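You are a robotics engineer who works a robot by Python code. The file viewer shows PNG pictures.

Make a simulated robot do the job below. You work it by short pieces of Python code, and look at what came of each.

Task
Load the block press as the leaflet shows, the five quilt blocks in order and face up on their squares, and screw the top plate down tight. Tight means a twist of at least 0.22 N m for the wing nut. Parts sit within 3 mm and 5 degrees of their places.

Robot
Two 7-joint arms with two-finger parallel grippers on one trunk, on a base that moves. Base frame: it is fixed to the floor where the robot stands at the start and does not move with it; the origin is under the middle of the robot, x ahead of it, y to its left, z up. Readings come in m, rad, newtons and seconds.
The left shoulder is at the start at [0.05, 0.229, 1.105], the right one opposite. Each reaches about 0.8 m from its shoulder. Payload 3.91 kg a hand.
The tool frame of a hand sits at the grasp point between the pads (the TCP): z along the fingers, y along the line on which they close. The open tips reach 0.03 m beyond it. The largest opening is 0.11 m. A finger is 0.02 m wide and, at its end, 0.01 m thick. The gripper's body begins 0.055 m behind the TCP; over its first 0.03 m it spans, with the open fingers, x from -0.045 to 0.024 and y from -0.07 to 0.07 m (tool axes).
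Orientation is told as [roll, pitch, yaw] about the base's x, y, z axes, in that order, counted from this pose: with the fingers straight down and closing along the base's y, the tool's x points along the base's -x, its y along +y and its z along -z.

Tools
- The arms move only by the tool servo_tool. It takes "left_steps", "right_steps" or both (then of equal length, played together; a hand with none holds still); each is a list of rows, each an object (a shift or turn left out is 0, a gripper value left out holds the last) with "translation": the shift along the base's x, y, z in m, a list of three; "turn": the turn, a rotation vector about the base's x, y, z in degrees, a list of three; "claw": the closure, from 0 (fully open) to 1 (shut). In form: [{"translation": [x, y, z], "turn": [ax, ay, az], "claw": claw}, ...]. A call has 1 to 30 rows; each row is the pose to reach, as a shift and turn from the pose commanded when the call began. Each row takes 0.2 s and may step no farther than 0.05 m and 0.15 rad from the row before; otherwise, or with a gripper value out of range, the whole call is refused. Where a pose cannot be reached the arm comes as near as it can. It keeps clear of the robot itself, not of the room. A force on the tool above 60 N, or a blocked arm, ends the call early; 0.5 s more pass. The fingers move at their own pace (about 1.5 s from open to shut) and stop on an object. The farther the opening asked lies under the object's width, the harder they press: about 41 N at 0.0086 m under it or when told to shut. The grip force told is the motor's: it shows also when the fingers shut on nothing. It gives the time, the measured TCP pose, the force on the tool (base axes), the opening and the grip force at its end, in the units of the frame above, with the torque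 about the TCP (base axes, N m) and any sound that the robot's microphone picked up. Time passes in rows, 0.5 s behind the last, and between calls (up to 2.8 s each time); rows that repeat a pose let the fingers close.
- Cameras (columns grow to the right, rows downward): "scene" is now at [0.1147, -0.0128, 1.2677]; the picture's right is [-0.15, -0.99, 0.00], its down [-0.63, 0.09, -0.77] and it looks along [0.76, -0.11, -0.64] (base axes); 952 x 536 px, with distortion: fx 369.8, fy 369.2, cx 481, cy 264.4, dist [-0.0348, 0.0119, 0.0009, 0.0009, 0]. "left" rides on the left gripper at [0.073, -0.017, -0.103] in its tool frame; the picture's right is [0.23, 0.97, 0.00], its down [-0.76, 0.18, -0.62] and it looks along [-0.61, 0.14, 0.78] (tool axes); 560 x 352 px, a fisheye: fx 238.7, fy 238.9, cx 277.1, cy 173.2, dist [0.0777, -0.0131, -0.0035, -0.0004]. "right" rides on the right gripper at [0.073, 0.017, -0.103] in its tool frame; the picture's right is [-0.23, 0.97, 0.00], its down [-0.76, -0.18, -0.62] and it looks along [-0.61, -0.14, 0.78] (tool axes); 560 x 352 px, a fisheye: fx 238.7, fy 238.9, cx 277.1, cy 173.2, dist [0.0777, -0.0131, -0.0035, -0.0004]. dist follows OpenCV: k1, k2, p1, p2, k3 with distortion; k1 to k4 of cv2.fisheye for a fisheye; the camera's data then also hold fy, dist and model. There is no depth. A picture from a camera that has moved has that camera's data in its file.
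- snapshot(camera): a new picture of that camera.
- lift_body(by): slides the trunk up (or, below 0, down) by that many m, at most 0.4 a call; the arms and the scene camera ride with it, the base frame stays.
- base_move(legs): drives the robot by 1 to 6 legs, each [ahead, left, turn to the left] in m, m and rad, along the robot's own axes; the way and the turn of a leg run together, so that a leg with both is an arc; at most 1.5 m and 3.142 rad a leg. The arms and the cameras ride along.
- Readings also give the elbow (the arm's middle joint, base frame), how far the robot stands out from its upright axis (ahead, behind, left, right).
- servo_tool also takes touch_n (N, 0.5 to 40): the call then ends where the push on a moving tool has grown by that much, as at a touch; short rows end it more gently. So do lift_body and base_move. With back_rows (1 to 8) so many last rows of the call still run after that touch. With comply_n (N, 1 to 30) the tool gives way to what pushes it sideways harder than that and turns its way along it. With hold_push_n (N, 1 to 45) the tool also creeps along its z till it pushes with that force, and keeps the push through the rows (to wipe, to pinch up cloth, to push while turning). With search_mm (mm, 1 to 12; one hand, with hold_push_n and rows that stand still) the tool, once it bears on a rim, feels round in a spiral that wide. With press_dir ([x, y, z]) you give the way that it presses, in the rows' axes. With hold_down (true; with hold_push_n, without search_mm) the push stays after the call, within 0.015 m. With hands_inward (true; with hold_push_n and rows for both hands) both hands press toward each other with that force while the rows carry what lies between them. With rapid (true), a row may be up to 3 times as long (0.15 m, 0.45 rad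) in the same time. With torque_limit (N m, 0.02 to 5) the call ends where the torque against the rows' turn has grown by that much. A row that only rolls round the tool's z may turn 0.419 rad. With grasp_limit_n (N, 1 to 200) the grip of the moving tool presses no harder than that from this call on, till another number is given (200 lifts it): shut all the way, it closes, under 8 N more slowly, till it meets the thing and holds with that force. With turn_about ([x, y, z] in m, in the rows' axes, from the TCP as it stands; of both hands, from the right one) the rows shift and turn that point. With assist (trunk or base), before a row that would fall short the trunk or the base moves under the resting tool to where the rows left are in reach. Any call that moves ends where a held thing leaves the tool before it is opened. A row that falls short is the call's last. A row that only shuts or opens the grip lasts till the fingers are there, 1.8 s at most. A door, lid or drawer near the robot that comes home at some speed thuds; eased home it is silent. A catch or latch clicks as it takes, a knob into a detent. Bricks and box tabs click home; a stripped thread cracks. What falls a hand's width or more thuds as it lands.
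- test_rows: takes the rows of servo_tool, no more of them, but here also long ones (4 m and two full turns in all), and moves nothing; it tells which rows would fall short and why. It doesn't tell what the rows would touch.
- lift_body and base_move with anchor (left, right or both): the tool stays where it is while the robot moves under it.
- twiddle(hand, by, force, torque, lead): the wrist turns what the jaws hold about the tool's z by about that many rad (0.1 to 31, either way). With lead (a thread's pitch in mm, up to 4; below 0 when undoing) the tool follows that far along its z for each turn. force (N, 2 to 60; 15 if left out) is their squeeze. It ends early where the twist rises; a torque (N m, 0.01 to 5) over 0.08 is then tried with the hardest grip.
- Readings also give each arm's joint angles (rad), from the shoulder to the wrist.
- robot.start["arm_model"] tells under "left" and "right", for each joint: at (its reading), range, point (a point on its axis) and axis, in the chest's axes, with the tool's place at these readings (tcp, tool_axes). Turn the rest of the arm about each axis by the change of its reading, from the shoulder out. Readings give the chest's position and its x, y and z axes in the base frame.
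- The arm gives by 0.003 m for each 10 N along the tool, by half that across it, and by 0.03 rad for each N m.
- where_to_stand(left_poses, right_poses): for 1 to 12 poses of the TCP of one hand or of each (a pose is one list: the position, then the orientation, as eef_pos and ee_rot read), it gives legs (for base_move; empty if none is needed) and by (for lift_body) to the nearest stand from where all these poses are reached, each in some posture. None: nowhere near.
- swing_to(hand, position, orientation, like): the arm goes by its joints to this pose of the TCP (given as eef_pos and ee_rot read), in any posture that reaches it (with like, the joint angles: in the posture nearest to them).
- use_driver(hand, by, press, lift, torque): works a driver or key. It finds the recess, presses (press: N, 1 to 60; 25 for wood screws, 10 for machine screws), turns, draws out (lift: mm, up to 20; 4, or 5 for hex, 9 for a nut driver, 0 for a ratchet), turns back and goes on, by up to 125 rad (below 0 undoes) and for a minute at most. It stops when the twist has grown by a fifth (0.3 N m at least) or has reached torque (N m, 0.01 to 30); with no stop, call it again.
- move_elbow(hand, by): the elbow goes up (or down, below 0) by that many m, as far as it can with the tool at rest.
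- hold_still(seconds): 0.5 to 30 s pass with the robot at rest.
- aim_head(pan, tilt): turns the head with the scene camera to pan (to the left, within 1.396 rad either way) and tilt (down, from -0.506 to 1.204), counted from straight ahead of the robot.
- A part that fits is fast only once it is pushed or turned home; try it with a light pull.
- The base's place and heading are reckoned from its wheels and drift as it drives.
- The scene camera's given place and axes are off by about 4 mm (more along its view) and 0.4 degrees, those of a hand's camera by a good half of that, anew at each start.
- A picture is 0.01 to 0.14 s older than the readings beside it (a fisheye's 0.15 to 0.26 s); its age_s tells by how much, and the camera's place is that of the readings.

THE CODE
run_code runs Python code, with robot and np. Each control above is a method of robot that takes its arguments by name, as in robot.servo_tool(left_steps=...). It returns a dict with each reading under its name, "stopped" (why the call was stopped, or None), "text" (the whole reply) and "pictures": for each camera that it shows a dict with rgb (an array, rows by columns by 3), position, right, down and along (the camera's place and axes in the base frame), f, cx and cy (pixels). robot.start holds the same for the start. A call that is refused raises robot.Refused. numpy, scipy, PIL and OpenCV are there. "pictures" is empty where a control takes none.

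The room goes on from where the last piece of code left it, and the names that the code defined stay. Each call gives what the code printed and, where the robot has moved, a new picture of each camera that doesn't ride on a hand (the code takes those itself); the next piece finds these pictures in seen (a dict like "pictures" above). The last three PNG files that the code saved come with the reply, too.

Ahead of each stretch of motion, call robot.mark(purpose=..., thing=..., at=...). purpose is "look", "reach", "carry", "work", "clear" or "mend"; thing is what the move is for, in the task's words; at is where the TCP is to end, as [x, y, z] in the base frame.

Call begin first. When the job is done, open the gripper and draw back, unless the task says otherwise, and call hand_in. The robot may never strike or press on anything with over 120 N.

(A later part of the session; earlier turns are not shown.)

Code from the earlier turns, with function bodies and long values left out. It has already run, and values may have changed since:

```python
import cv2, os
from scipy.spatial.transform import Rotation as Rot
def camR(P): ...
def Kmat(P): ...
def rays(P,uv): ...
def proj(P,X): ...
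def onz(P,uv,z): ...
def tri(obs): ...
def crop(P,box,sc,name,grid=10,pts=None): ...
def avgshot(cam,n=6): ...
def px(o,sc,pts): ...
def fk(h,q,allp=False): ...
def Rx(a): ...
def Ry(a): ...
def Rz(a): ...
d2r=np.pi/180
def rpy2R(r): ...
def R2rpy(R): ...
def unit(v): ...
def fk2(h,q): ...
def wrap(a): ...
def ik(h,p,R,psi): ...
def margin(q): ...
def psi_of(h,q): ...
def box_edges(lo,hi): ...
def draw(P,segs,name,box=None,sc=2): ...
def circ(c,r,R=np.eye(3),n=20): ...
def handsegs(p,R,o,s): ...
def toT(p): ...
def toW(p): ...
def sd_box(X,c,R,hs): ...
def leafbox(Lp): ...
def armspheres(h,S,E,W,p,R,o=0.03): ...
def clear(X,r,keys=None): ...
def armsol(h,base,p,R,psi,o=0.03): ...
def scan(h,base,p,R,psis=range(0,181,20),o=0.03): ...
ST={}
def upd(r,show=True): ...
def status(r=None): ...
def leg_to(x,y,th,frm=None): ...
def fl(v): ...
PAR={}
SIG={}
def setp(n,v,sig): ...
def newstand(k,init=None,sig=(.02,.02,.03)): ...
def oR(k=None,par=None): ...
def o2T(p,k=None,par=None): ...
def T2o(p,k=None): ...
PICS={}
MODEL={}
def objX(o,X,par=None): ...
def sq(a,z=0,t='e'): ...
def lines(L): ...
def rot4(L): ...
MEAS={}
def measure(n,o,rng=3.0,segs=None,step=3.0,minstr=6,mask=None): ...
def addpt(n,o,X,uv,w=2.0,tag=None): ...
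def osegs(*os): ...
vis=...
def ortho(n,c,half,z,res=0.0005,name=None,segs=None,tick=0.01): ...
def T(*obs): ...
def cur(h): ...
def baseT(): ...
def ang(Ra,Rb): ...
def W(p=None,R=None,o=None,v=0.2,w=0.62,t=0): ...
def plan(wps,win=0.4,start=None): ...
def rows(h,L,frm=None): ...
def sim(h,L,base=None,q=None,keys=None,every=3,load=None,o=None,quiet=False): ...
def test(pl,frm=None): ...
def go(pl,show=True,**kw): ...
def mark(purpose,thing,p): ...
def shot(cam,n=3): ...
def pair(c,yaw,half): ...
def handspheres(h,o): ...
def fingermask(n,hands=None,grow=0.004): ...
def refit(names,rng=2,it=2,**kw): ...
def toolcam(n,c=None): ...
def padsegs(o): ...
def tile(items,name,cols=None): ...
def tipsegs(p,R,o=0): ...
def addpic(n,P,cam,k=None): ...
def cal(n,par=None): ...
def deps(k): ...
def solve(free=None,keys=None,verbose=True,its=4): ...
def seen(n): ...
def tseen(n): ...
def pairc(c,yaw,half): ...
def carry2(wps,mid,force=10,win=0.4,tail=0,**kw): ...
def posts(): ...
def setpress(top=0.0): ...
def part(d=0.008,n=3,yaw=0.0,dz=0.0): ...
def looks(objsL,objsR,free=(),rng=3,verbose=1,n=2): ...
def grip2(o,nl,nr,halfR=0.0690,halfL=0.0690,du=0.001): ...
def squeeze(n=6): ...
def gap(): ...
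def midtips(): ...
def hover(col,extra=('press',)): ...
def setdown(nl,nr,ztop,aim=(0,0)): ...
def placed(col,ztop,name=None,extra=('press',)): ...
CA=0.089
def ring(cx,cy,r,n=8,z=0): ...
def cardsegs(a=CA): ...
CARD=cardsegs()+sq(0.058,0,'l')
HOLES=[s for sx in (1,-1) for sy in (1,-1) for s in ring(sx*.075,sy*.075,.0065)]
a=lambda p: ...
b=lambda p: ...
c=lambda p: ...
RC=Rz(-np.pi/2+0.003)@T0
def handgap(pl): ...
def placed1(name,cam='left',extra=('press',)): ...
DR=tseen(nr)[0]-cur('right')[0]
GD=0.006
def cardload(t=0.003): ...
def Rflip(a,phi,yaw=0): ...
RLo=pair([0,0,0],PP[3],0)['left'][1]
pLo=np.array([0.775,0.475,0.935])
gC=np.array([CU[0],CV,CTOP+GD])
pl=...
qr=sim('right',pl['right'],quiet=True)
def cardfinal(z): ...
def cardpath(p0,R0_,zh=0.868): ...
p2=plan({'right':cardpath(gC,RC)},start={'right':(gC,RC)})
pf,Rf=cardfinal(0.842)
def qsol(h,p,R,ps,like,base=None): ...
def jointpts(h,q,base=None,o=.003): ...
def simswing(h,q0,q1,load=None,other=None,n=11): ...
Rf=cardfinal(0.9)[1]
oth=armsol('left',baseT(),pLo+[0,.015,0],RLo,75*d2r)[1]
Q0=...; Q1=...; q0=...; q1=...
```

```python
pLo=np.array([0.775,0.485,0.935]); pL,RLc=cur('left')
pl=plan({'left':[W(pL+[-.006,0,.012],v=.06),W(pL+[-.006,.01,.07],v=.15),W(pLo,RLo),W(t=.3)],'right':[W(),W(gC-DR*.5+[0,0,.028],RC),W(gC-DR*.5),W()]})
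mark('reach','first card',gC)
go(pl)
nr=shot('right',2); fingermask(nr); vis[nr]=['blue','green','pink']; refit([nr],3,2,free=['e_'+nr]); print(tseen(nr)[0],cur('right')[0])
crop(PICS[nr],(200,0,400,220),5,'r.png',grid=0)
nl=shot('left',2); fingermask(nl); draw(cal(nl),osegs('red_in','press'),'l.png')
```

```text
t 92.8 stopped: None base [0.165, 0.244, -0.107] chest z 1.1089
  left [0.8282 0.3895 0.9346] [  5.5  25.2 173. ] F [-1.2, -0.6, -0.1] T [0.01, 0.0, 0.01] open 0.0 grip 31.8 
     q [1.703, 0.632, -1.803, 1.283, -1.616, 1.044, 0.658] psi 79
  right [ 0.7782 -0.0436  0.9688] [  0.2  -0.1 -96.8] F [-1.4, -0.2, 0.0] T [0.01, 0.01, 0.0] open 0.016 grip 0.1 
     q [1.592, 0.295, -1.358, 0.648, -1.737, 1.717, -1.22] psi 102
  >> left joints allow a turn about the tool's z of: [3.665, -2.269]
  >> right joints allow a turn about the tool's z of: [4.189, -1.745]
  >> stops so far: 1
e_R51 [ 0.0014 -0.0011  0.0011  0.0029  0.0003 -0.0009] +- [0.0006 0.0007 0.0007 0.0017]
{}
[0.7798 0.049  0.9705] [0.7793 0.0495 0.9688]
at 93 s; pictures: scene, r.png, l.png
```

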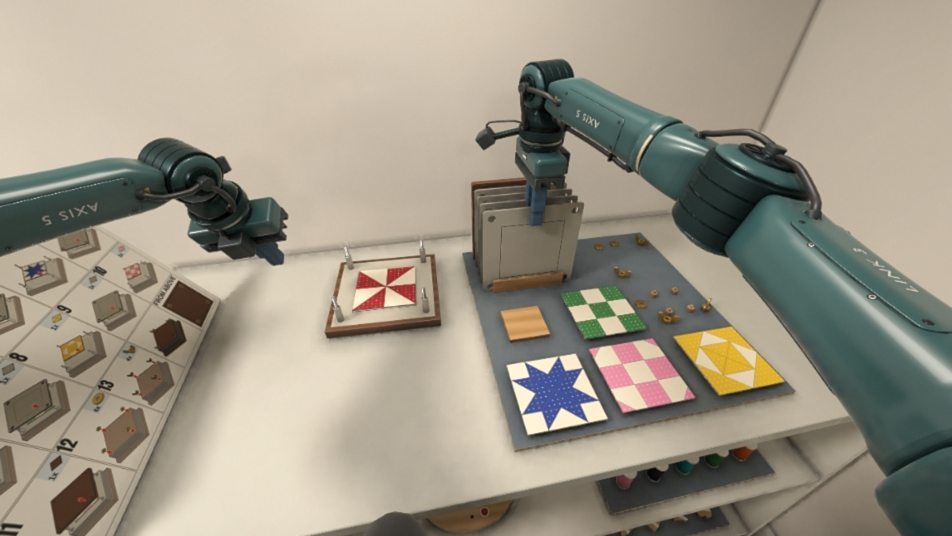

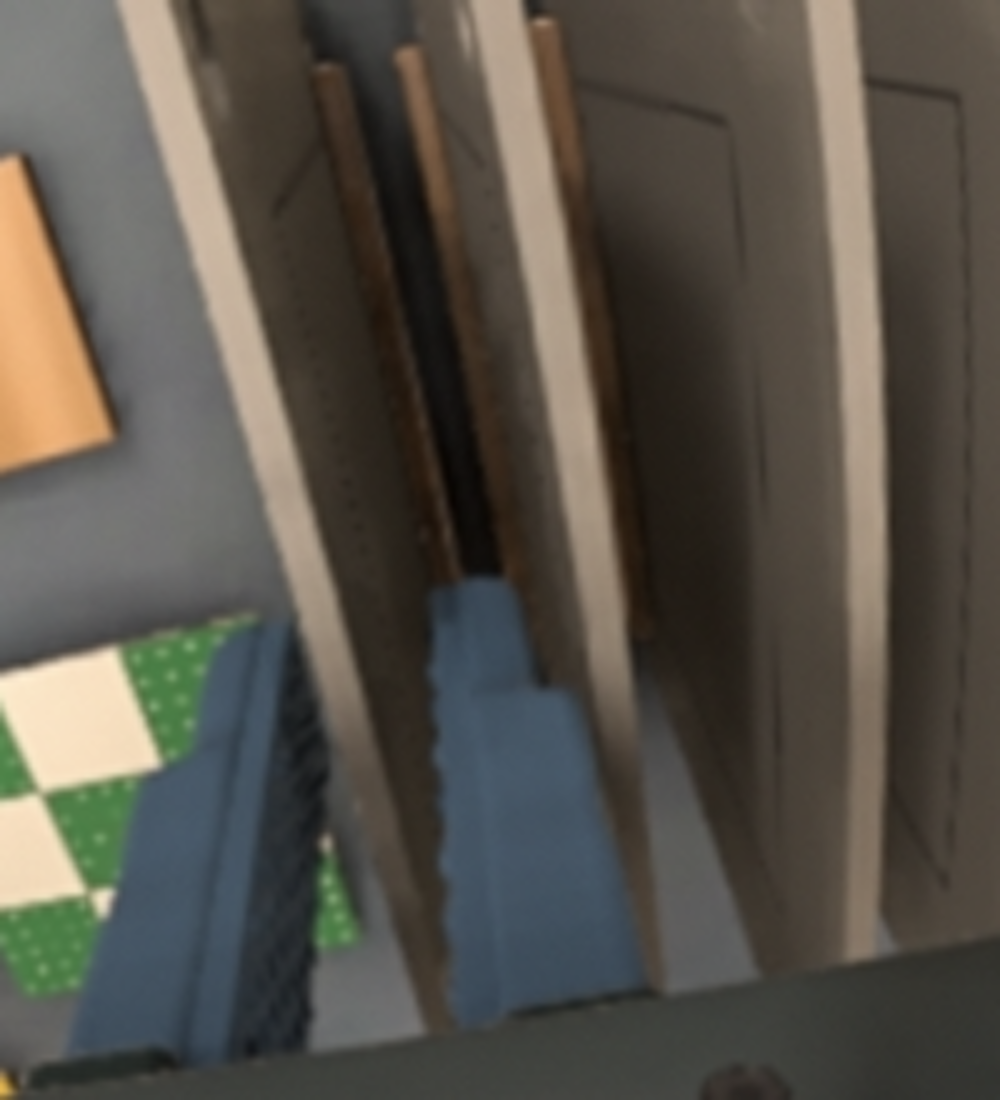

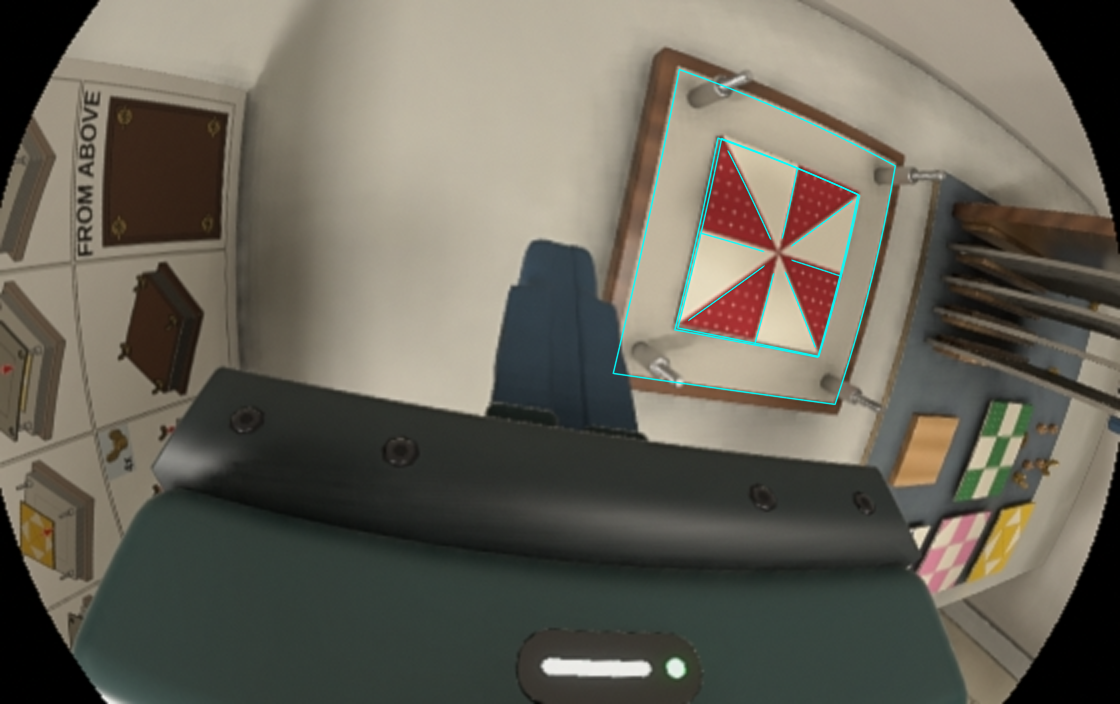

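```python
vis[nl]=['red_in','press']; refit([nl],3,2,free=['e_'+nl],verbose=0)
upd(robot.servo_tool(right_steps=[{'claw':1.0}]))
p0,R0_=cur('right'); Q0=np.array([0.65,-0.04,1.06]); Q1=np.array([0.70,0.05,1.055])
mark('carry','first card',cardfinal(0.845)[0])
pl=plan({'right':[W(p0+[0,0,.042],v=.07),W([0.73,0.035,1.03],v=.14),W(Q0,v=.18)]}); sim('right',pl['right'],quiet=True,load=cardload(),o=.003)
go(pl)
```

```text
t 93.6 stopped: None base [0.165, 0.2441, -0.107] chest z 1.1089
  left [0.8281 0.3893 0.9341] [  5.5  25.  172.9] F [0.2, -0.2, 0.9] T [-0.02, -0.02, 0.02] open 0.0 grip 32.0 
     q [1.703, 0.63, -1.805, 1.283, -1.616, 1.045, 0.658] psi 79
  right [ 0.7773 -0.0447  0.9709] [  0.2  -0.1 -96.8] F [-0.1, -0.6, 0.6] T [0.0, 0.02, 0.01] open 0.0035 grip 41.1 
     q [1.593, 0.297, -1.358, 0.648, -1.737, 1.719, -1.222] psi 102
  >> left_mean force: [0.22, -0.15, 0.1]
  >> right_mean force: [0.12, -0.72, 0.44]
  >> right joints allow a turn about the tool's z of: [4.189, -1.745]
  >> stops so far: 1
right 10 rows; margin 0.11 dmax 0.595 {'leaf': (0.499, 0), 'rack': (0.012, 0), 'wall': (0.155, 2), 'rwall': (0.344, 9), 'table': (0.005, 0), 'press': (0.088, 1), 'post0': (0.115, 3), 'post1': (0.26, 0), 'post2': (0.274, 0), 'post3': (0.144, 0)}
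t 96.0 stopped: None base [0.165, 0.2441, -0.107] chest z 1.1093
  left [0.8278 0.3893 0.9344] [  5.5  25.  172.9] F [0.3, -0.1, 0.5] T [0.0, -0.01, 0.0] open 0.0 grip 32.0 
     q [1.703, 0.63, -1.805, 1.283, -1.616, 1.045, 0.66] psi 79
  right [ 0.6397 -0.1143  1.0616] [  0.3   0.  -96.8] F [0.5, -0.1, -1.4] T [0.01, -0.01, 0.0] open 0.0035 grip 41.6 
     q [1.792, 0.857, -1.456, 1.433, -1.464, 1.868, -0.963] psi 97
  >> right joints allow a turn about the tool's z of: [4.014, -1.92]
  >> stops so far: 1
at 96 s; pictures: scene
```

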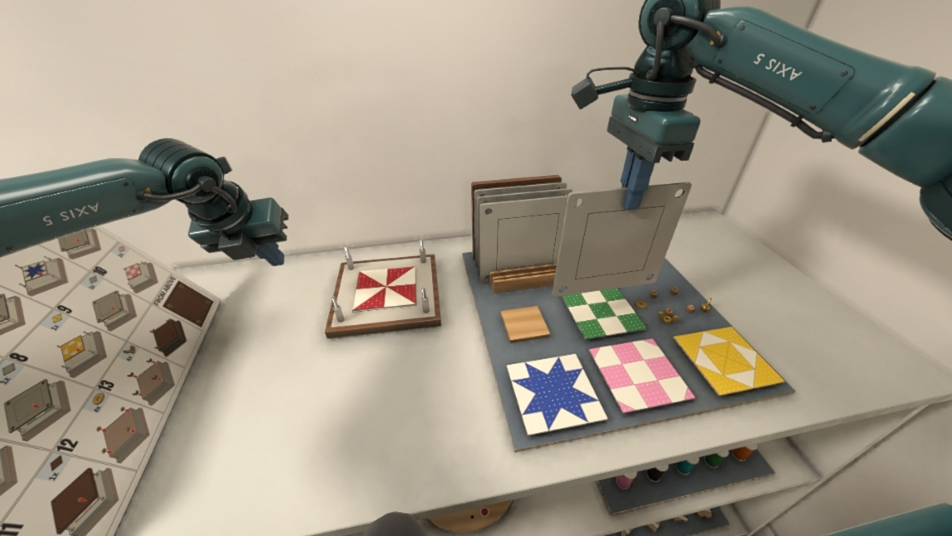

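```python
q0=np.array(ST['right_joint angles']); Rf=cardfinal(0.9)[1]
q1=qsol('right',Q1,Rf,102,np.array([1.1,0,-1.9,1.2,-.4,-1.5,.4])); print(q1)
simswing('right',q0,q1,cardload(),oth,n=9)
upd(robot.swing_to(hand='right',position=fl(T2o(Q1)),orientation=fl(R2rpy(oR().T@Rf)),like=fl(q1)))
pf,Rf=cardfinal(0.866); p0,R0_=cur('right')
pl=plan({'right':[W([0.67,0.24,1.02],v=.2),W(pf+[-.02,0,.05],Rf,v=.18),W(pf,v=.08),W(t=.4)]}); sim('right',pl['right'],load=cardload(),o=.003); test(pl)
```

```text
[ 1.1045  0.9521 -1.2244  2.1462 -0.2017 -1.1888 -0.1159]
0.0 [ 0.65  -0.038  1.06 ] z [ 0. -0. -1.] dev 0.000 table 0.09 other arm 0.338
0.1 [0.669 0.045 1.041] z [ 0.14  0.35 -0.93] dev 0.029 table 0.054 other arm 0.265
0.2 [0.674 0.12  1.05 ] z [ 0.22  0.66 -0.72] dev 0.074 post0 0.056 other arm 0.135
0.4 [0.677 0.171 1.079] z [ 0.31  0.86 -0.41] dev 0.126 post0 0.08 other arm 0.094
0.5 [0.683 0.191 1.113] z [ 0.43  0.9  -0.1 ] dev 0.154 rack 0.162 other arm 0.083
0.6 [0.696 0.181 1.136] z [0.6  0.78 0.15] dev 0.154 wall 0.152 other arm 0.103
0.8 [0.71  0.147 1.135] z [0.79 0.55 0.25] dev 0.127 wall 0.103 other arm 0.178
0.9 [0.715 0.1   1.106] z [0.95 0.26 0.19] dev 0.074 wall 0.082 other arm 0.247
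1.0 [0.7   0.05  1.055] z [ 1.   -0.04  0.  ] dev 0.000 rack 0.087 other arm 0.305
Traceback (most recent call last):
  File "code59", line 5, in <module>
    upd(robot.swing_to(hand='right',position=fl(T2o(Q1)),orientation=fl(R2rpy(oR().T@Rf)),like=fl(q1)))
        ~~~~~~~~~~~~~~^^^^^^^^^^^^^^^^^^^^^^^^^^^^^^^^^^^^^^^^^^^^^^^^^^^^^^^^^^^^^^^^^^^^^^^^^^^^^^^^
Refused: it found no way there; nothing moved
at 96 s; pictures: scene
```

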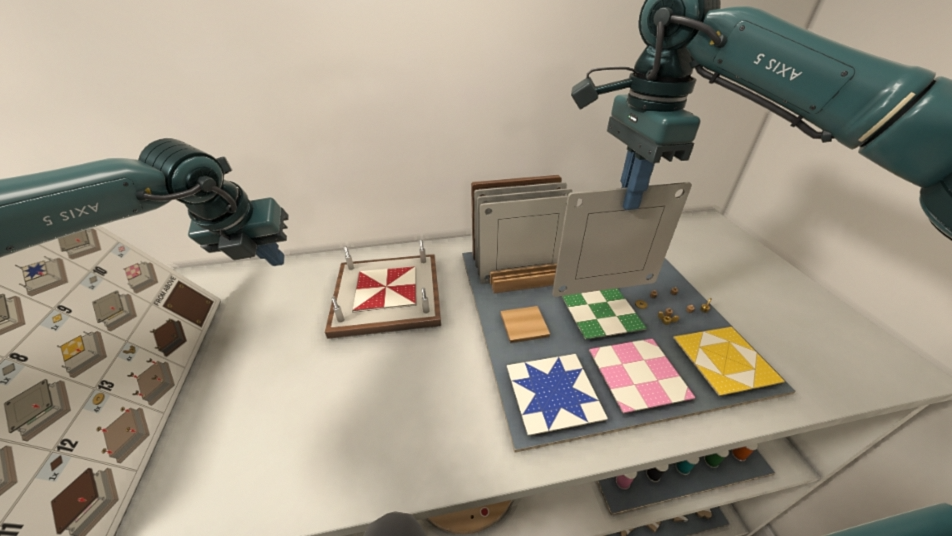

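```python
done=False
for s in (0.8,0.72):
    qs=q0+s*(q1-q0); p,R,_=jointpts('right',qs); print(s,qs,p)
    try:
        upd(robot.swing_to(hand='right',position=fl(T2o(p)),orientation=fl(R2rpy(oR().T@R)),like=fl(qs))); done=True; break
    except robot.Refused as e: print('refused',e)
```

```text
0.8 [ 1.242   0.9331 -1.2707  2.0035 -0.4542 -0.5774 -0.2853] [0.7141 0.1297 1.127 ]
refused it found no way there; nothing moved
0.72 [ 1.297   0.9255 -1.2892  1.9465 -0.5551 -0.3329 -0.3531] [0.7073 0.1572 1.1383]
refused it found no way there; nothing moved
at 96 s; pictures: scene
```

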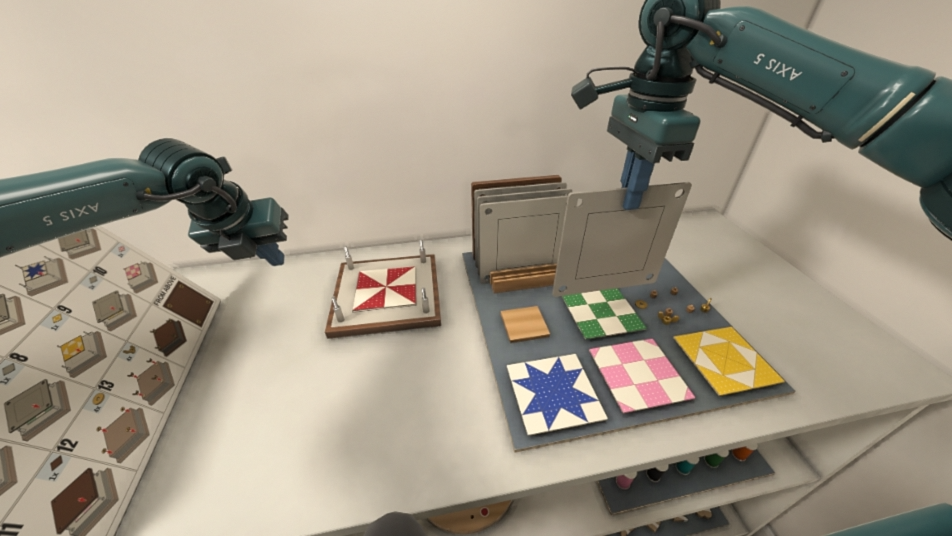

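```python
def jointrows(h,q0,q1,wmax=0.135,vmax=0.04):
    ss=np.linspace(0,1,200); PR=[jointpts(h,q0+s*(q1-q0))[:2] for s in ss]
    c=np.r_[0,np.cumsum([max(np.linalg.norm(b[0]-a[0])/vmax,ang(a[1],b[1])/wmax) for a,b in zip(PR[:-1],PR[1:])])]
    n=int(np.ceil(c[-1]))+1; t=np.r_[0.5,np.arange(1.5,n-1),n-1]/(n-1)
    return [(*PR[int(np.argmin(abs(c-x*c[-1])))],None) for x in t]
Ls=jointrows('right',q0,q1); print(len(Ls))
pf,Rf=cardfinal(0.866)
for sg in (1,-1):
    L=Ls+[(np.array([0.67,0.24,1.02]),Rf,None),(pf,Rf,None),(pf,Rf@Rz(sg*1.3),None)]
    print(sg,len(L),robot.test_rows(right_steps=rows('right',L[-30:]))['text'])
```

```text
27
1 30 right hand would fall short: row 27, 28 (row 27: joint 3, 5 at its end (1 is at the shoulder); short by 0.003 m and 0.314 rad; another posture of the arm reaches the last pose; with assist the robot looks for a place from which the rows are in reach)
-1 30 right hand would fall short: row 27, 28 (row 27: joint 3, 5 at its end (1 is at the shoulder); short by 0.003 m and 0.314 rad; another posture of the arm reaches the last pose; with assist the robot looks for a place from which the rows are in reach)
at 96 s; pictures: scene
```

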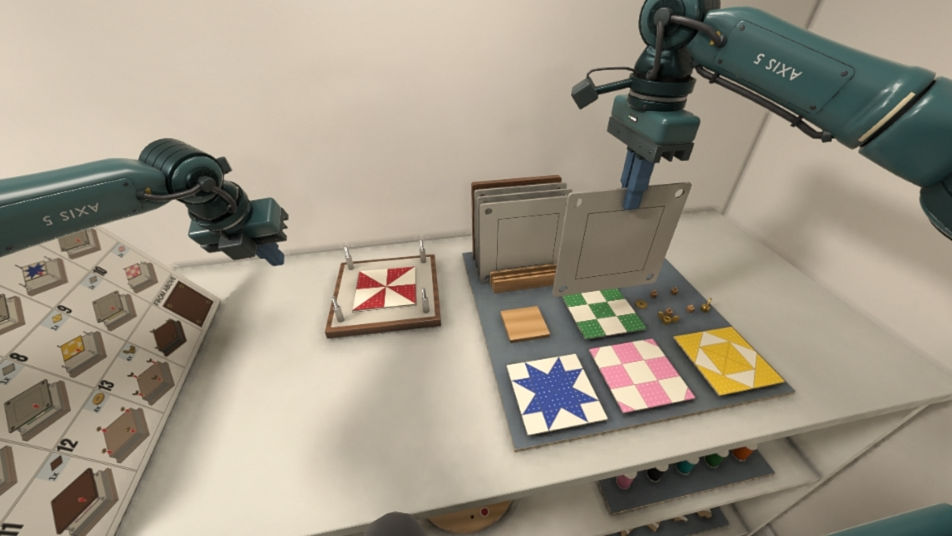

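```python
s=(q0[5]-0.3)/(q0[5]-q1[5]); qm=q0+s*(q1-q0)
go({'right':jointrows('right',q0,qm)})
qa=np.array(ST['right_joint angles']); qb=qa.copy(); qb[5]=-0.45
pa,Ra,_=jointpts('right',qa); p0,R0_=cur('right'); print('model vs reading',pa-p0,ang(Ra,R0_))
La=jointrows('right',qa,qb); Lb=jointrows('right',qb,q1)
L=La+Lb[1::2]+[(np.array([0.67,0.24,1.02]),Rf,None),(pf,Rf,None),(pf,Rf@Rz(1.3),None)]
print(len(La),len(Lb),robot.test_rows(right_steps=rows('right',L,(pa,Ra)))['text'])
simswing('right',qa,qb,cardload(),oth,n=4); simswing('right',qb,q1,cardload(),oth,n=5)
```

```text
t 99.1 stopped: None base [0.165, 0.2441, -0.107] chest z 1.1054
  left [0.8279 0.3893 0.9343] [  5.5  25.  172.9] F [-0.8, -0.2, -0.4] T [0.02, 0.03, 0.01] open 0.0 grip 31.9 
     q [1.728, 0.627, -1.838, 1.283, -1.592, 1.033, 0.658] psi 78
  right [0.7008 0.1053 1.1146] [-77.3  74.3 159. ] F [-0.2, 0.0, -0.7] T [-0.09, 0.05, 0.02] open 0.0035 grip 40.8 
     q [1.264, 0.871, -1.101, 1.798, -1.072, 0.403, -0.349] psi 107
  >> right joints allow a turn about the tool's z of: [5.236, -2.793]
  >> stops so far: 1
model vs reading [-0.0003  0.001  -0.0001] 0.0020978505016367383
8 11 every row is in reach
0.0 [0.684 0.189 1.114] z [ 0.44  0.89 -0.06] dev 0.000 rack 0.16 other arm 0.082
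0.3 [0.71  0.171 1.158] z [0.58 0.8  0.17] dev 0.015 wall 0.162 other arm 0.135
0.7 [0.726 0.14  1.199] z [0.67 0.64 0.39] dev 0.015 wall 0.137 other arm 0.223
1.0 [0.733 0.1   1.235] z [0.7  0.43 0.57] dev 0.000 wall 0.108 other arm 0.303
0.0 [0.733 0.1   1.235] z [0.7  0.43 0.57] dev 0.000 wall 0.108 other arm 0.303
0.2 [0.729 0.088 1.209] z [0.78 0.3  0.55] dev 0.006 wall 0.108 other arm 0.301
0.5 [0.727 0.073 1.168] z [0.88 0.17 0.44] dev 0.010 wall 0.1 other arm 0.304
0.8 [0.72  0.06  1.115] z [0.97 0.05 0.25] dev 0.010 wall 0.091 other arm 0.303
1.0 [0.701 0.05  1.051] z [ 1.   -0.04 -0.  ] dev 0.000 rack 0.084 other arm 0.305
at 99 s; pictures: scene
```

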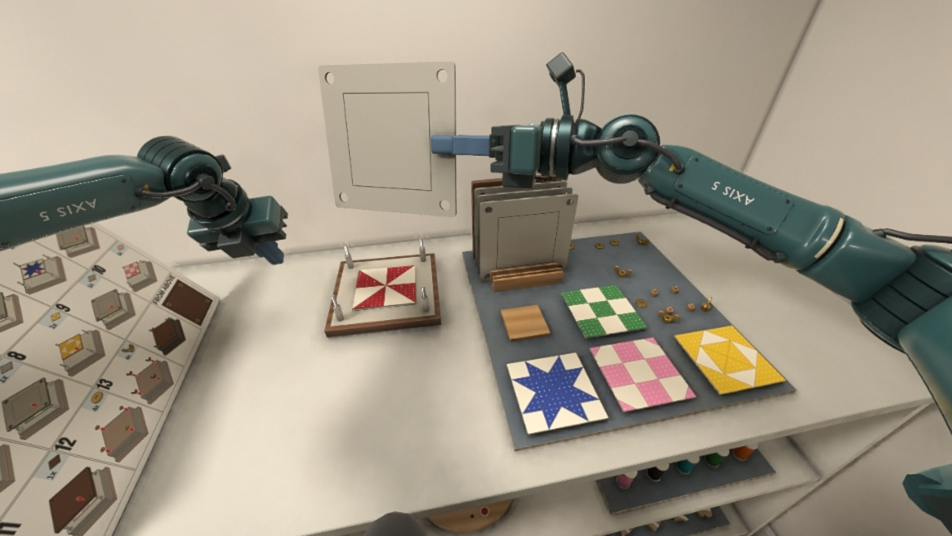

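```python
def objR(o): p=PAR[o]; return Rz(p[3]) if len(p)<6 else Rz(p[3])@Ry(p[5])@Rx(p[6])
CIN=np.array([[0,1,0],[0,0,-1],[-1,0,0.]]).T   # card axes in the tool frame: x to the hand... set below
CIN=np.stack([[0,0,1.],[-1,0,0],[0,-1,0]],1)    # card x = tool z, card y = -tool x, card z = -tool y
def heldcard(name,half_t=0.0015,gd=None):
    p,R=cur('right'); Rc=R@CIN; c=p+R@[0,-half_t,CA+(GD if gd is None else gd)]; e=Rot.from_matrix(Rc).as_euler('ZYX')
    setp(name,[*c,e[0],1,e[1],e[2]],[.004,.004,.004,.02,.0005,.02,.02]); MODEL[name]=CARD+HOLES
ns=shot('scene',2); heldcard('hc')
for it in range(3): measure(ns,'hc',3 if it==0 else 1.5,minstr=3); solve(['hc'],verbose=it==2)
p,R=cur('right'); print('card centre in tool',R.T@(PAR['hc'][:3]-p),np.degrees(Rot.from_matrix(R.T@objR('hc')@CIN.T).as_rotvec()))
draw(cal(ns),osegs('hc'),'a.png',(300,45,480,230),5); del MEAS[(ns,'hc')]
q2=qsol('right',np.array([0.68,0.22,1.0]),Rf,100,q1); simswing('right',qb,q2,cardload(),oth,n=6)
Lb=jointrows('right',qb,q2)
L=La[:-1]+Lb; pl=plan({'right':[W(pf+[-.01,0,.04],Rf,v=.16),W(pf,v=.07),W(t=.4)]},start={'right':Lb[-1][:2]},win=.3)['right']
sim('right',pl,q=q2,load=cardload(),o=.003,quiet=True)
print(len(L),robot.test_rows(right_steps=rows('right',L+pl[2::3],(pa,Ra)))['text'])
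```

```text
hc [ 0.7235  0.2725  1.1086  1.1051  1.      0.0598 -1.301 ] +- [0.0009 0.0001 0.0003 0.0045]
{}
card centre in tool [-0.0011 -0.0023  0.0932] [-0.3839  0.0867  0.1024]
0.0 [0.733 0.1   1.235] z [0.7  0.43 0.57] dev 0.000 wall 0.108 other arm 0.303
0.2 [0.735 0.129 1.206] z [0.75 0.32 0.57] dev 0.016 wall 0.108 other arm 0.261
0.4 [0.735 0.156 1.165] z [0.84 0.22 0.5 ] dev 0.026 wall 0.099 other arm 0.223
0.6 [0.728 0.181 1.114] z [0.92 0.12 0.37] dev 0.029 wall 0.087 other arm 0.187
0.8 [0.71  0.203 1.057] z [0.98 0.04 0.19] dev 0.021 wall 0.096 other arm 0.151
1.0 [0.68 0.22 1.  ] z [ 1.   -0.04 -0.  ] dev 0.000 rack 0.032 other arm 0.132
right 11 rows; margin 0.40 dmax 0.514 {'leaf': (0.232, 8), 'rack': (0.018, 1), 'wall': (0.083, 10), 'rwall': (0.467, 0), 'table': (0.024, 10), 'press': (0.048, 8), 'post0': (0.015, 10), 'post1': (0.015, 10), 'post2': (0.015, 10), 'post3': (0.015, 10)}
18 every row is in reach
at 99 s; pictures: scene, a.png
```

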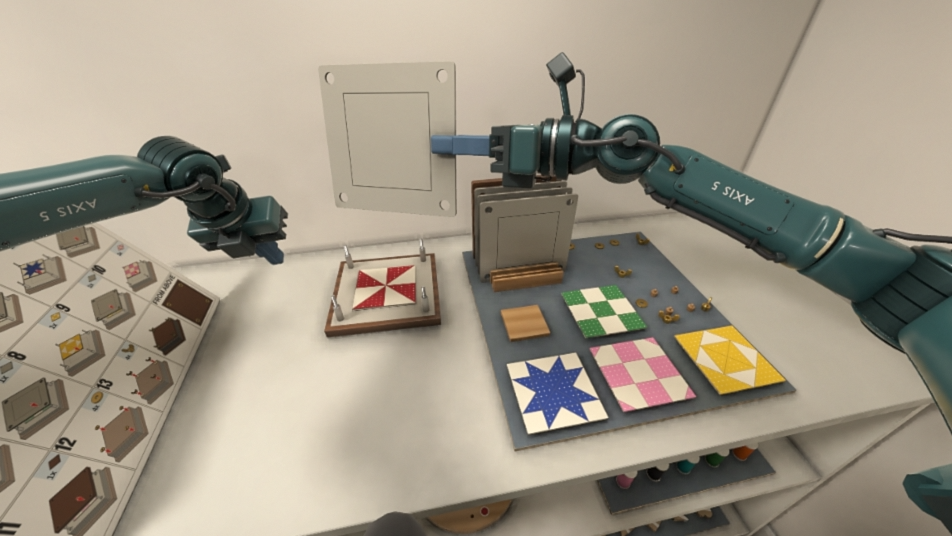

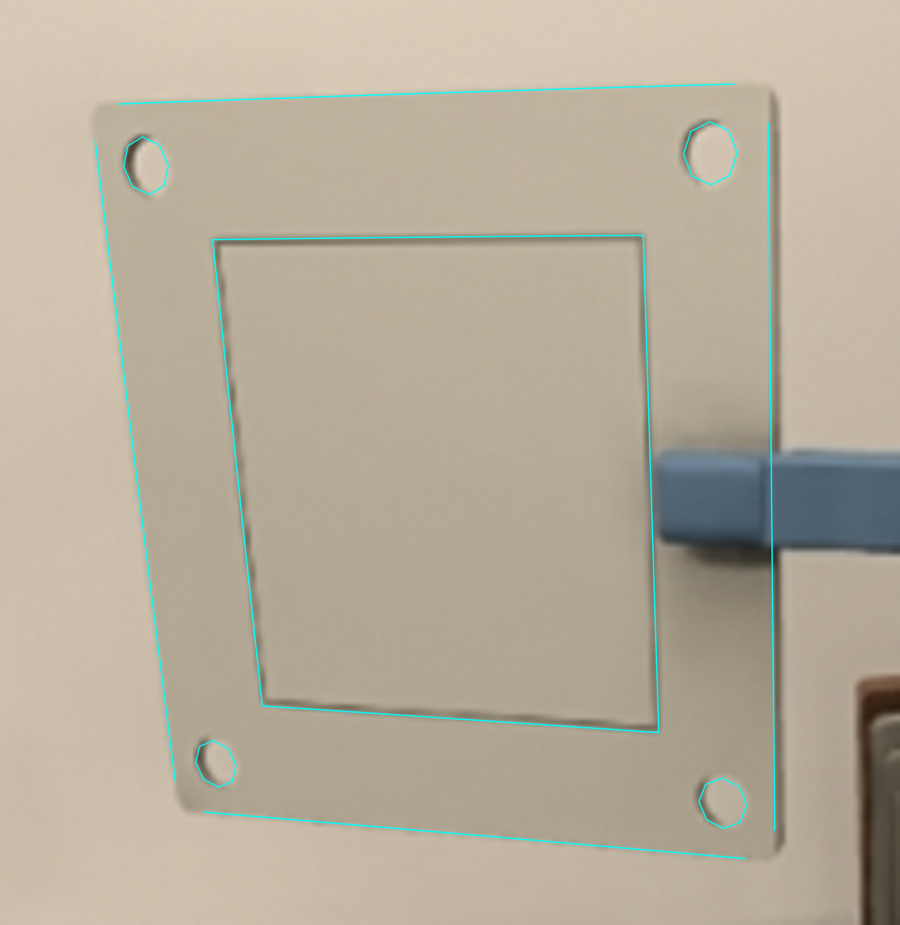

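```python
q2=qsol('right',np.array([0.68,0.25,1.0]),Rf,100,q1); Lb=jointrows('right',qb,q2)
L=La[:-1]+Lb; p0,R0_=cur('right')
upd(robot.servo_tool(right_steps=rows('right',L,(pa,Ra))))
if ST['right_joint angles'][5]<-0.5 and not ST['stopped']:
    pl=plan({'right':[W(pf+[-.005,0,.035],Rf,v=.16),W(pf,v=.07),W(t=.4)]},win=.3); sim('right',pl['right'],load=cardload(),o=.003,quiet=True); go(pl)
def cardhover(name='hc',half_t=.0015,model=None,gd=None):
    heldcard(name,half_t,gd)
    if model: MODEL[name]=model
    nl=shot('left',3); ns=shot('scene',3); nr=shot('right',2)
    for n in (nl,ns,nr): fingermask(n)
    SIG['e_'+nl][:]=[.001]*3+[.002]*3
    for it in range(3):
        for n in (nl,ns):
            measure(n,name,3 if it==0 else 1.5,minstr=3,mask=PICS[n]['mask'])
            k=PICS[n]['mask'].copy(); cv2.fillConvexPoly(k,cv2.convexHull(proj(cal(n),objX(name,np.vstack([np.linspace(a,b,8) for a,b,t in sq(.093)]))).astype(np.int32)),1)
            measure(n,'press',3 if it==0 else 1.5,minstr=3,mask=k,segs=sq(.09))
        solve([name,'e_'+nl,'e_'+ns],verbose=it==2)
    for n in (nl,ns): del MEAS[(n,name)]
    hc=objX(name,[(sx*.075,sy*.075,-2*half_t) for sx,sy in ((-1,-1),(-1,1),(1,1),(1,-1))]); print('holes - post tops (mm)\n',((hc-posts()-[0,0,.054])*1000).round(1))
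    ps=[(p,p+[0,0,.054]) for p in posts()]
    draw(cal(nl),osegs(name,'press')+ps,'l.png',(280,0,520,240),5); draw(cal(nr),ps,'r.png'); draw(cal(ns),osegs(name)+ps,'a.png',(300,200,470,350),7)
    return nl,nr,ns
nl,nr,ns=cardhover()
```

```text
t 103.2 stopped: None base [0.165, 0.2441, -0.107] chest z 1.1095
  left [0.8279 0.3891 0.9344] [  5.5  25.  172.9] F [0.4, 0.0, -0.1] T [0.02, 0.01, -0.03] open 0.0 grip 31.4 
     q [1.724, 0.627, -1.84, 1.283, -1.593, 1.028, 0.66] psi 78
  right [0.703  0.1671 0.9985] [-90.    0.3  80.9] F [1.3, -0.1, -0.5] T [-0.01, 0.08, 0.02] open 0.0035 grip 41.0 
     q [0.796, 0.227, -1.126, 1.885, -0.632, -1.407, -0.387] psi 132
  >> right joints allow a turn about the tool's z of: [2.094, -4.014]
  >> stops so far: 1
right 11 rows; margin 0.38 dmax 0.515 {'leaf': (0.232, 8), 'rack': (0.034, 0), 'wall': (0.083, 10), 'rwall': (0.517, 0), 'table': (0.024, 10), 'press': (0.048, 8), 'post0': (0.015, 10), 'post1': (0.015, 10), 'post2': (0.015, 10), 'post3': (0.015, 10)}
t 105.8 stopped: None base [0.165, 0.2441, -0.107] chest z 1.1096
  left [0.8279 0.3893 0.9342] [  5.5  25.  172.9] F [0.3, -0.2, 0.0] T [-0.01, 0.02, 0.01] open 0.0 grip 31.8 
     q [1.724, 0.627, -1.84, 1.283, -1.593, 1.028, 0.66] psi 78
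  right [0.7538 0.241  0.8672] [-90.2  -0.2  80.7] F [-0.5, -1.3, -0.7] T [0.0, 0.09, 0.02] open 0.0035 grip 41.5 
     q [0.745, -0.03, -1.271, 1.264, -0.88, -1.216, 0.014] psi 133
  >> left_mean force: [-0.08, -0.44, 0.39]
  >> right_mean force: [-0.12, 0.1, -0.64]
  >> right joints allow a turn about the tool's z of: [2.793, -3.84]
  >> stops so far: 1
hc [ 0.8129  0.3245  0.8675 -0.0414  1.0001 -0.0026  0.0023] +- [0.0005 0.0002 0.0004 0.0029]
e_L54 [ 0.0004 -0.0011 -0.0004 -0.0002 -0.0004 -0.0004] +- [0.0006 0.0004 0.0006 0.0017]
e_S55 [ 0.      0.0001 -0.0001 -0.0002 -0.0001  0.0006] +- [0.0006 0.0006 0.0006 0.0012]
{'L54/hc': (68, 0.51)}
holes - post tops (mm)
 [[-1.6  1.4 12.5]
 [-1.5  1.7 12.8]
 [-1.3  1.6 13.2]
 [-1.3  1.4 12.8]]
at 106 s; pictures: scene, l.png, r.png, a.png
```

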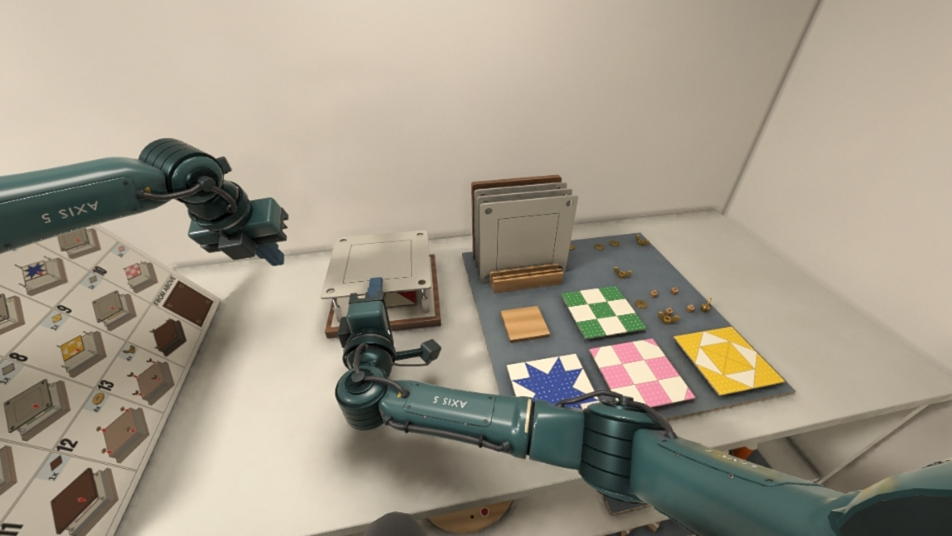

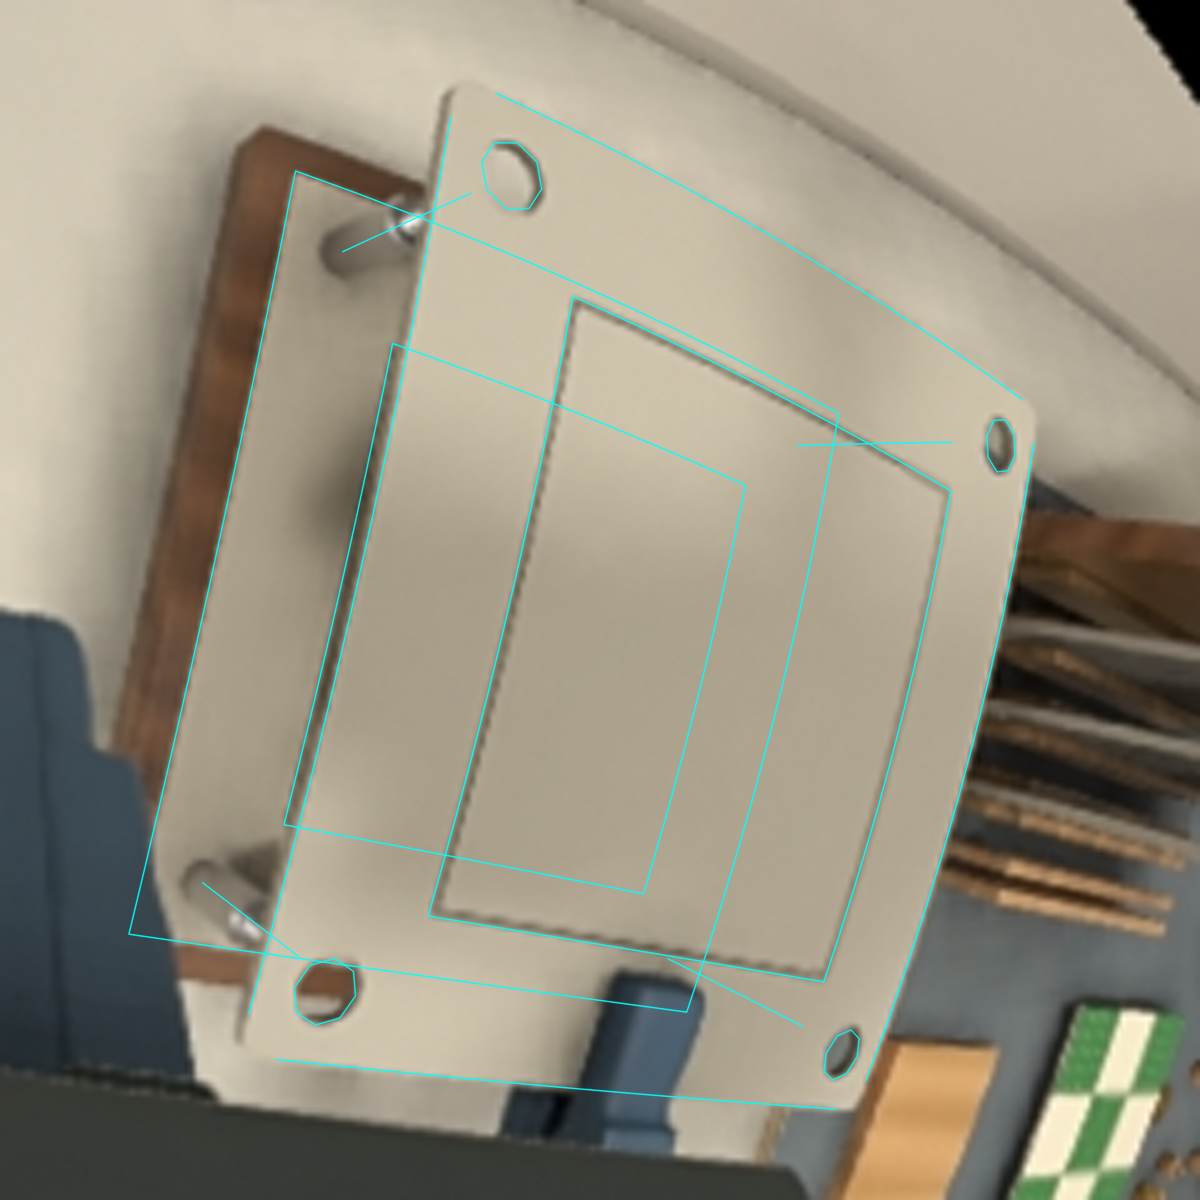

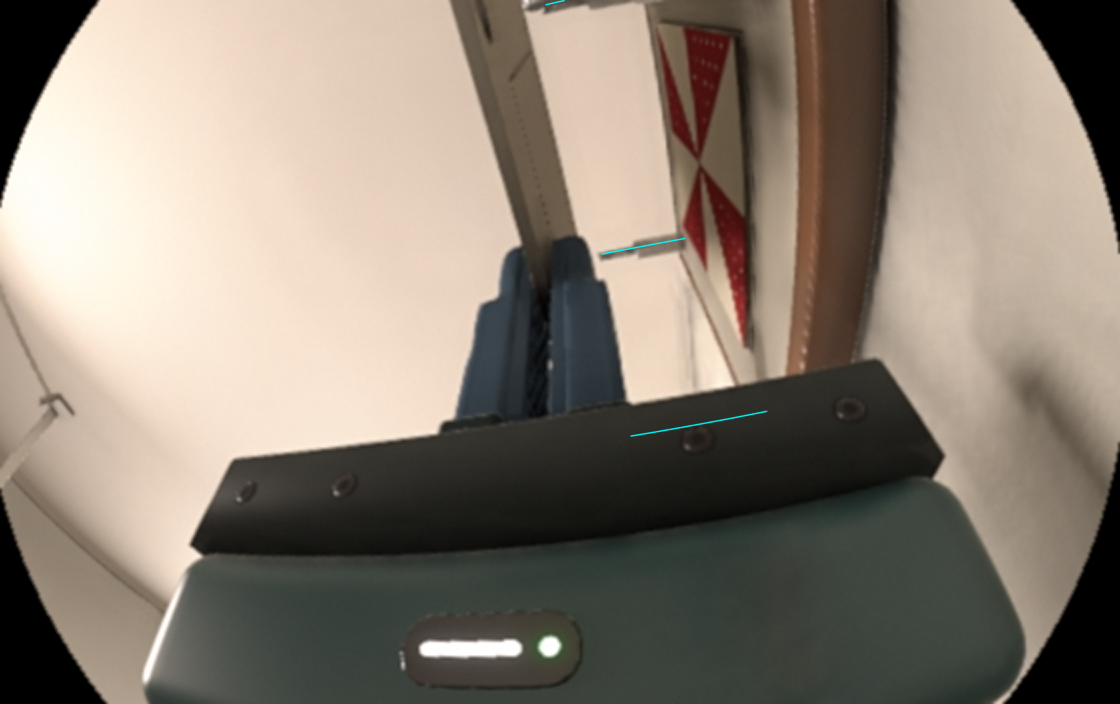

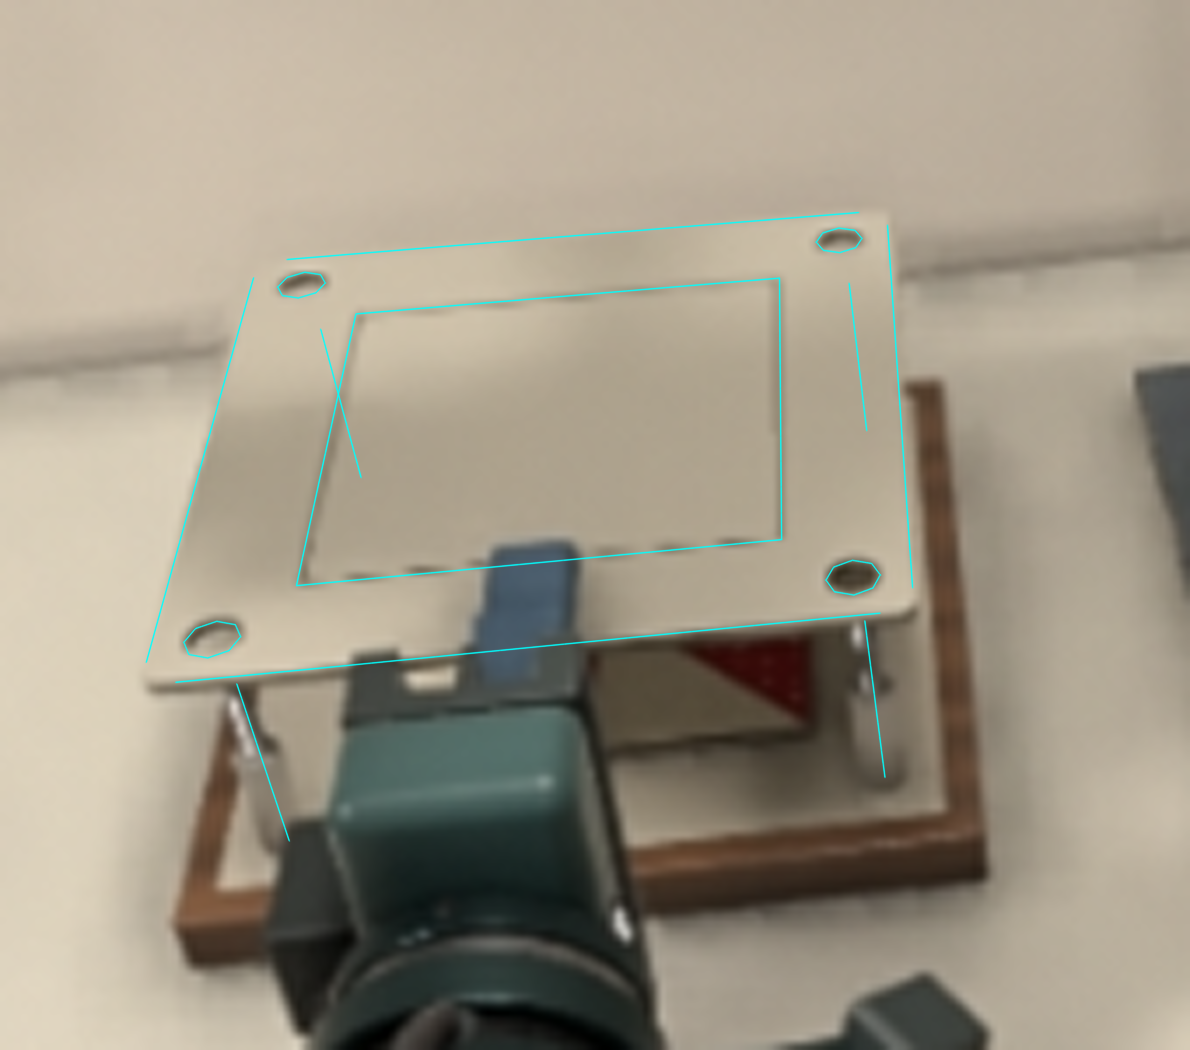

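```python
def postsegs(i,rs=.005,hs=.030,rt=.003,ht=.054,a=.075):
    sx,sy=((-1,-1),(-1,1),(1,1),(1,-1))[i]; p=objX('press',[(sx*a,sy*a,0)])[0]
    return circ(p,rs)+circ(p+[0,0,hs],rs)+circ(p+[0,0,hs],rt)+circ(p+[0,0,ht],rt)
tile([(cal('R45'),postsegs(0),(185,5,255,145),7),(cal('R39'),postsegs(0),(170,0,240,140),7),(cal('R45'),[],(185,5,255,145),7)],'a.png')
tile([(cal('L44'),postsegs(3),(435,55,525,115),8),(cal('L28'),postsegs(1),(25,10,115,70),8),(cal('L50'),postsegs(0),(345,155,435,215),8),(cal('L50'),postsegs(1),(100,115,190,175),8)],'b.png',2)
crop(PICS['S53'],(305,55,365,95),20,'c.png',grid=0)
print('elbow',o2T(ST['right_elbow']))
p,R,(X,r)=jointpts('right',ST['right_joint angles']); print(np.c_[X,r][-20:-6])
```

```text
elbow [0.4055 0.066  0.8862]
[[0.5301 0.3372 0.8676 0.05  ]
 [0.5185 0.3125 0.8693 0.0509]
 [0.507  0.2878 0.871  0.0518]
 [0.4955 0.263  0.8727 0.0527]
 [0.484  0.2383 0.8744 0.0536]
 [0.4725 0.2136 0.8761 0.0545]
 [0.461  0.1888 0.8778 0.0555]
 [0.4495 0.1641 0.8795 0.0564]
 [0.438  0.1394 0.8812 0.0573]
 [0.4265 0.1146 0.8829 0.0582]
 [0.4149 0.0899 0.8846 0.0591]
 [0.4034 0.0652 0.8863 0.06  ]
 [0.4034 0.0652 0.8863 0.06  ]
 [0.3729 0.0608 0.9182 0.06  ]]
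at 106 s; pictures: a.png, b.png, c.png
```

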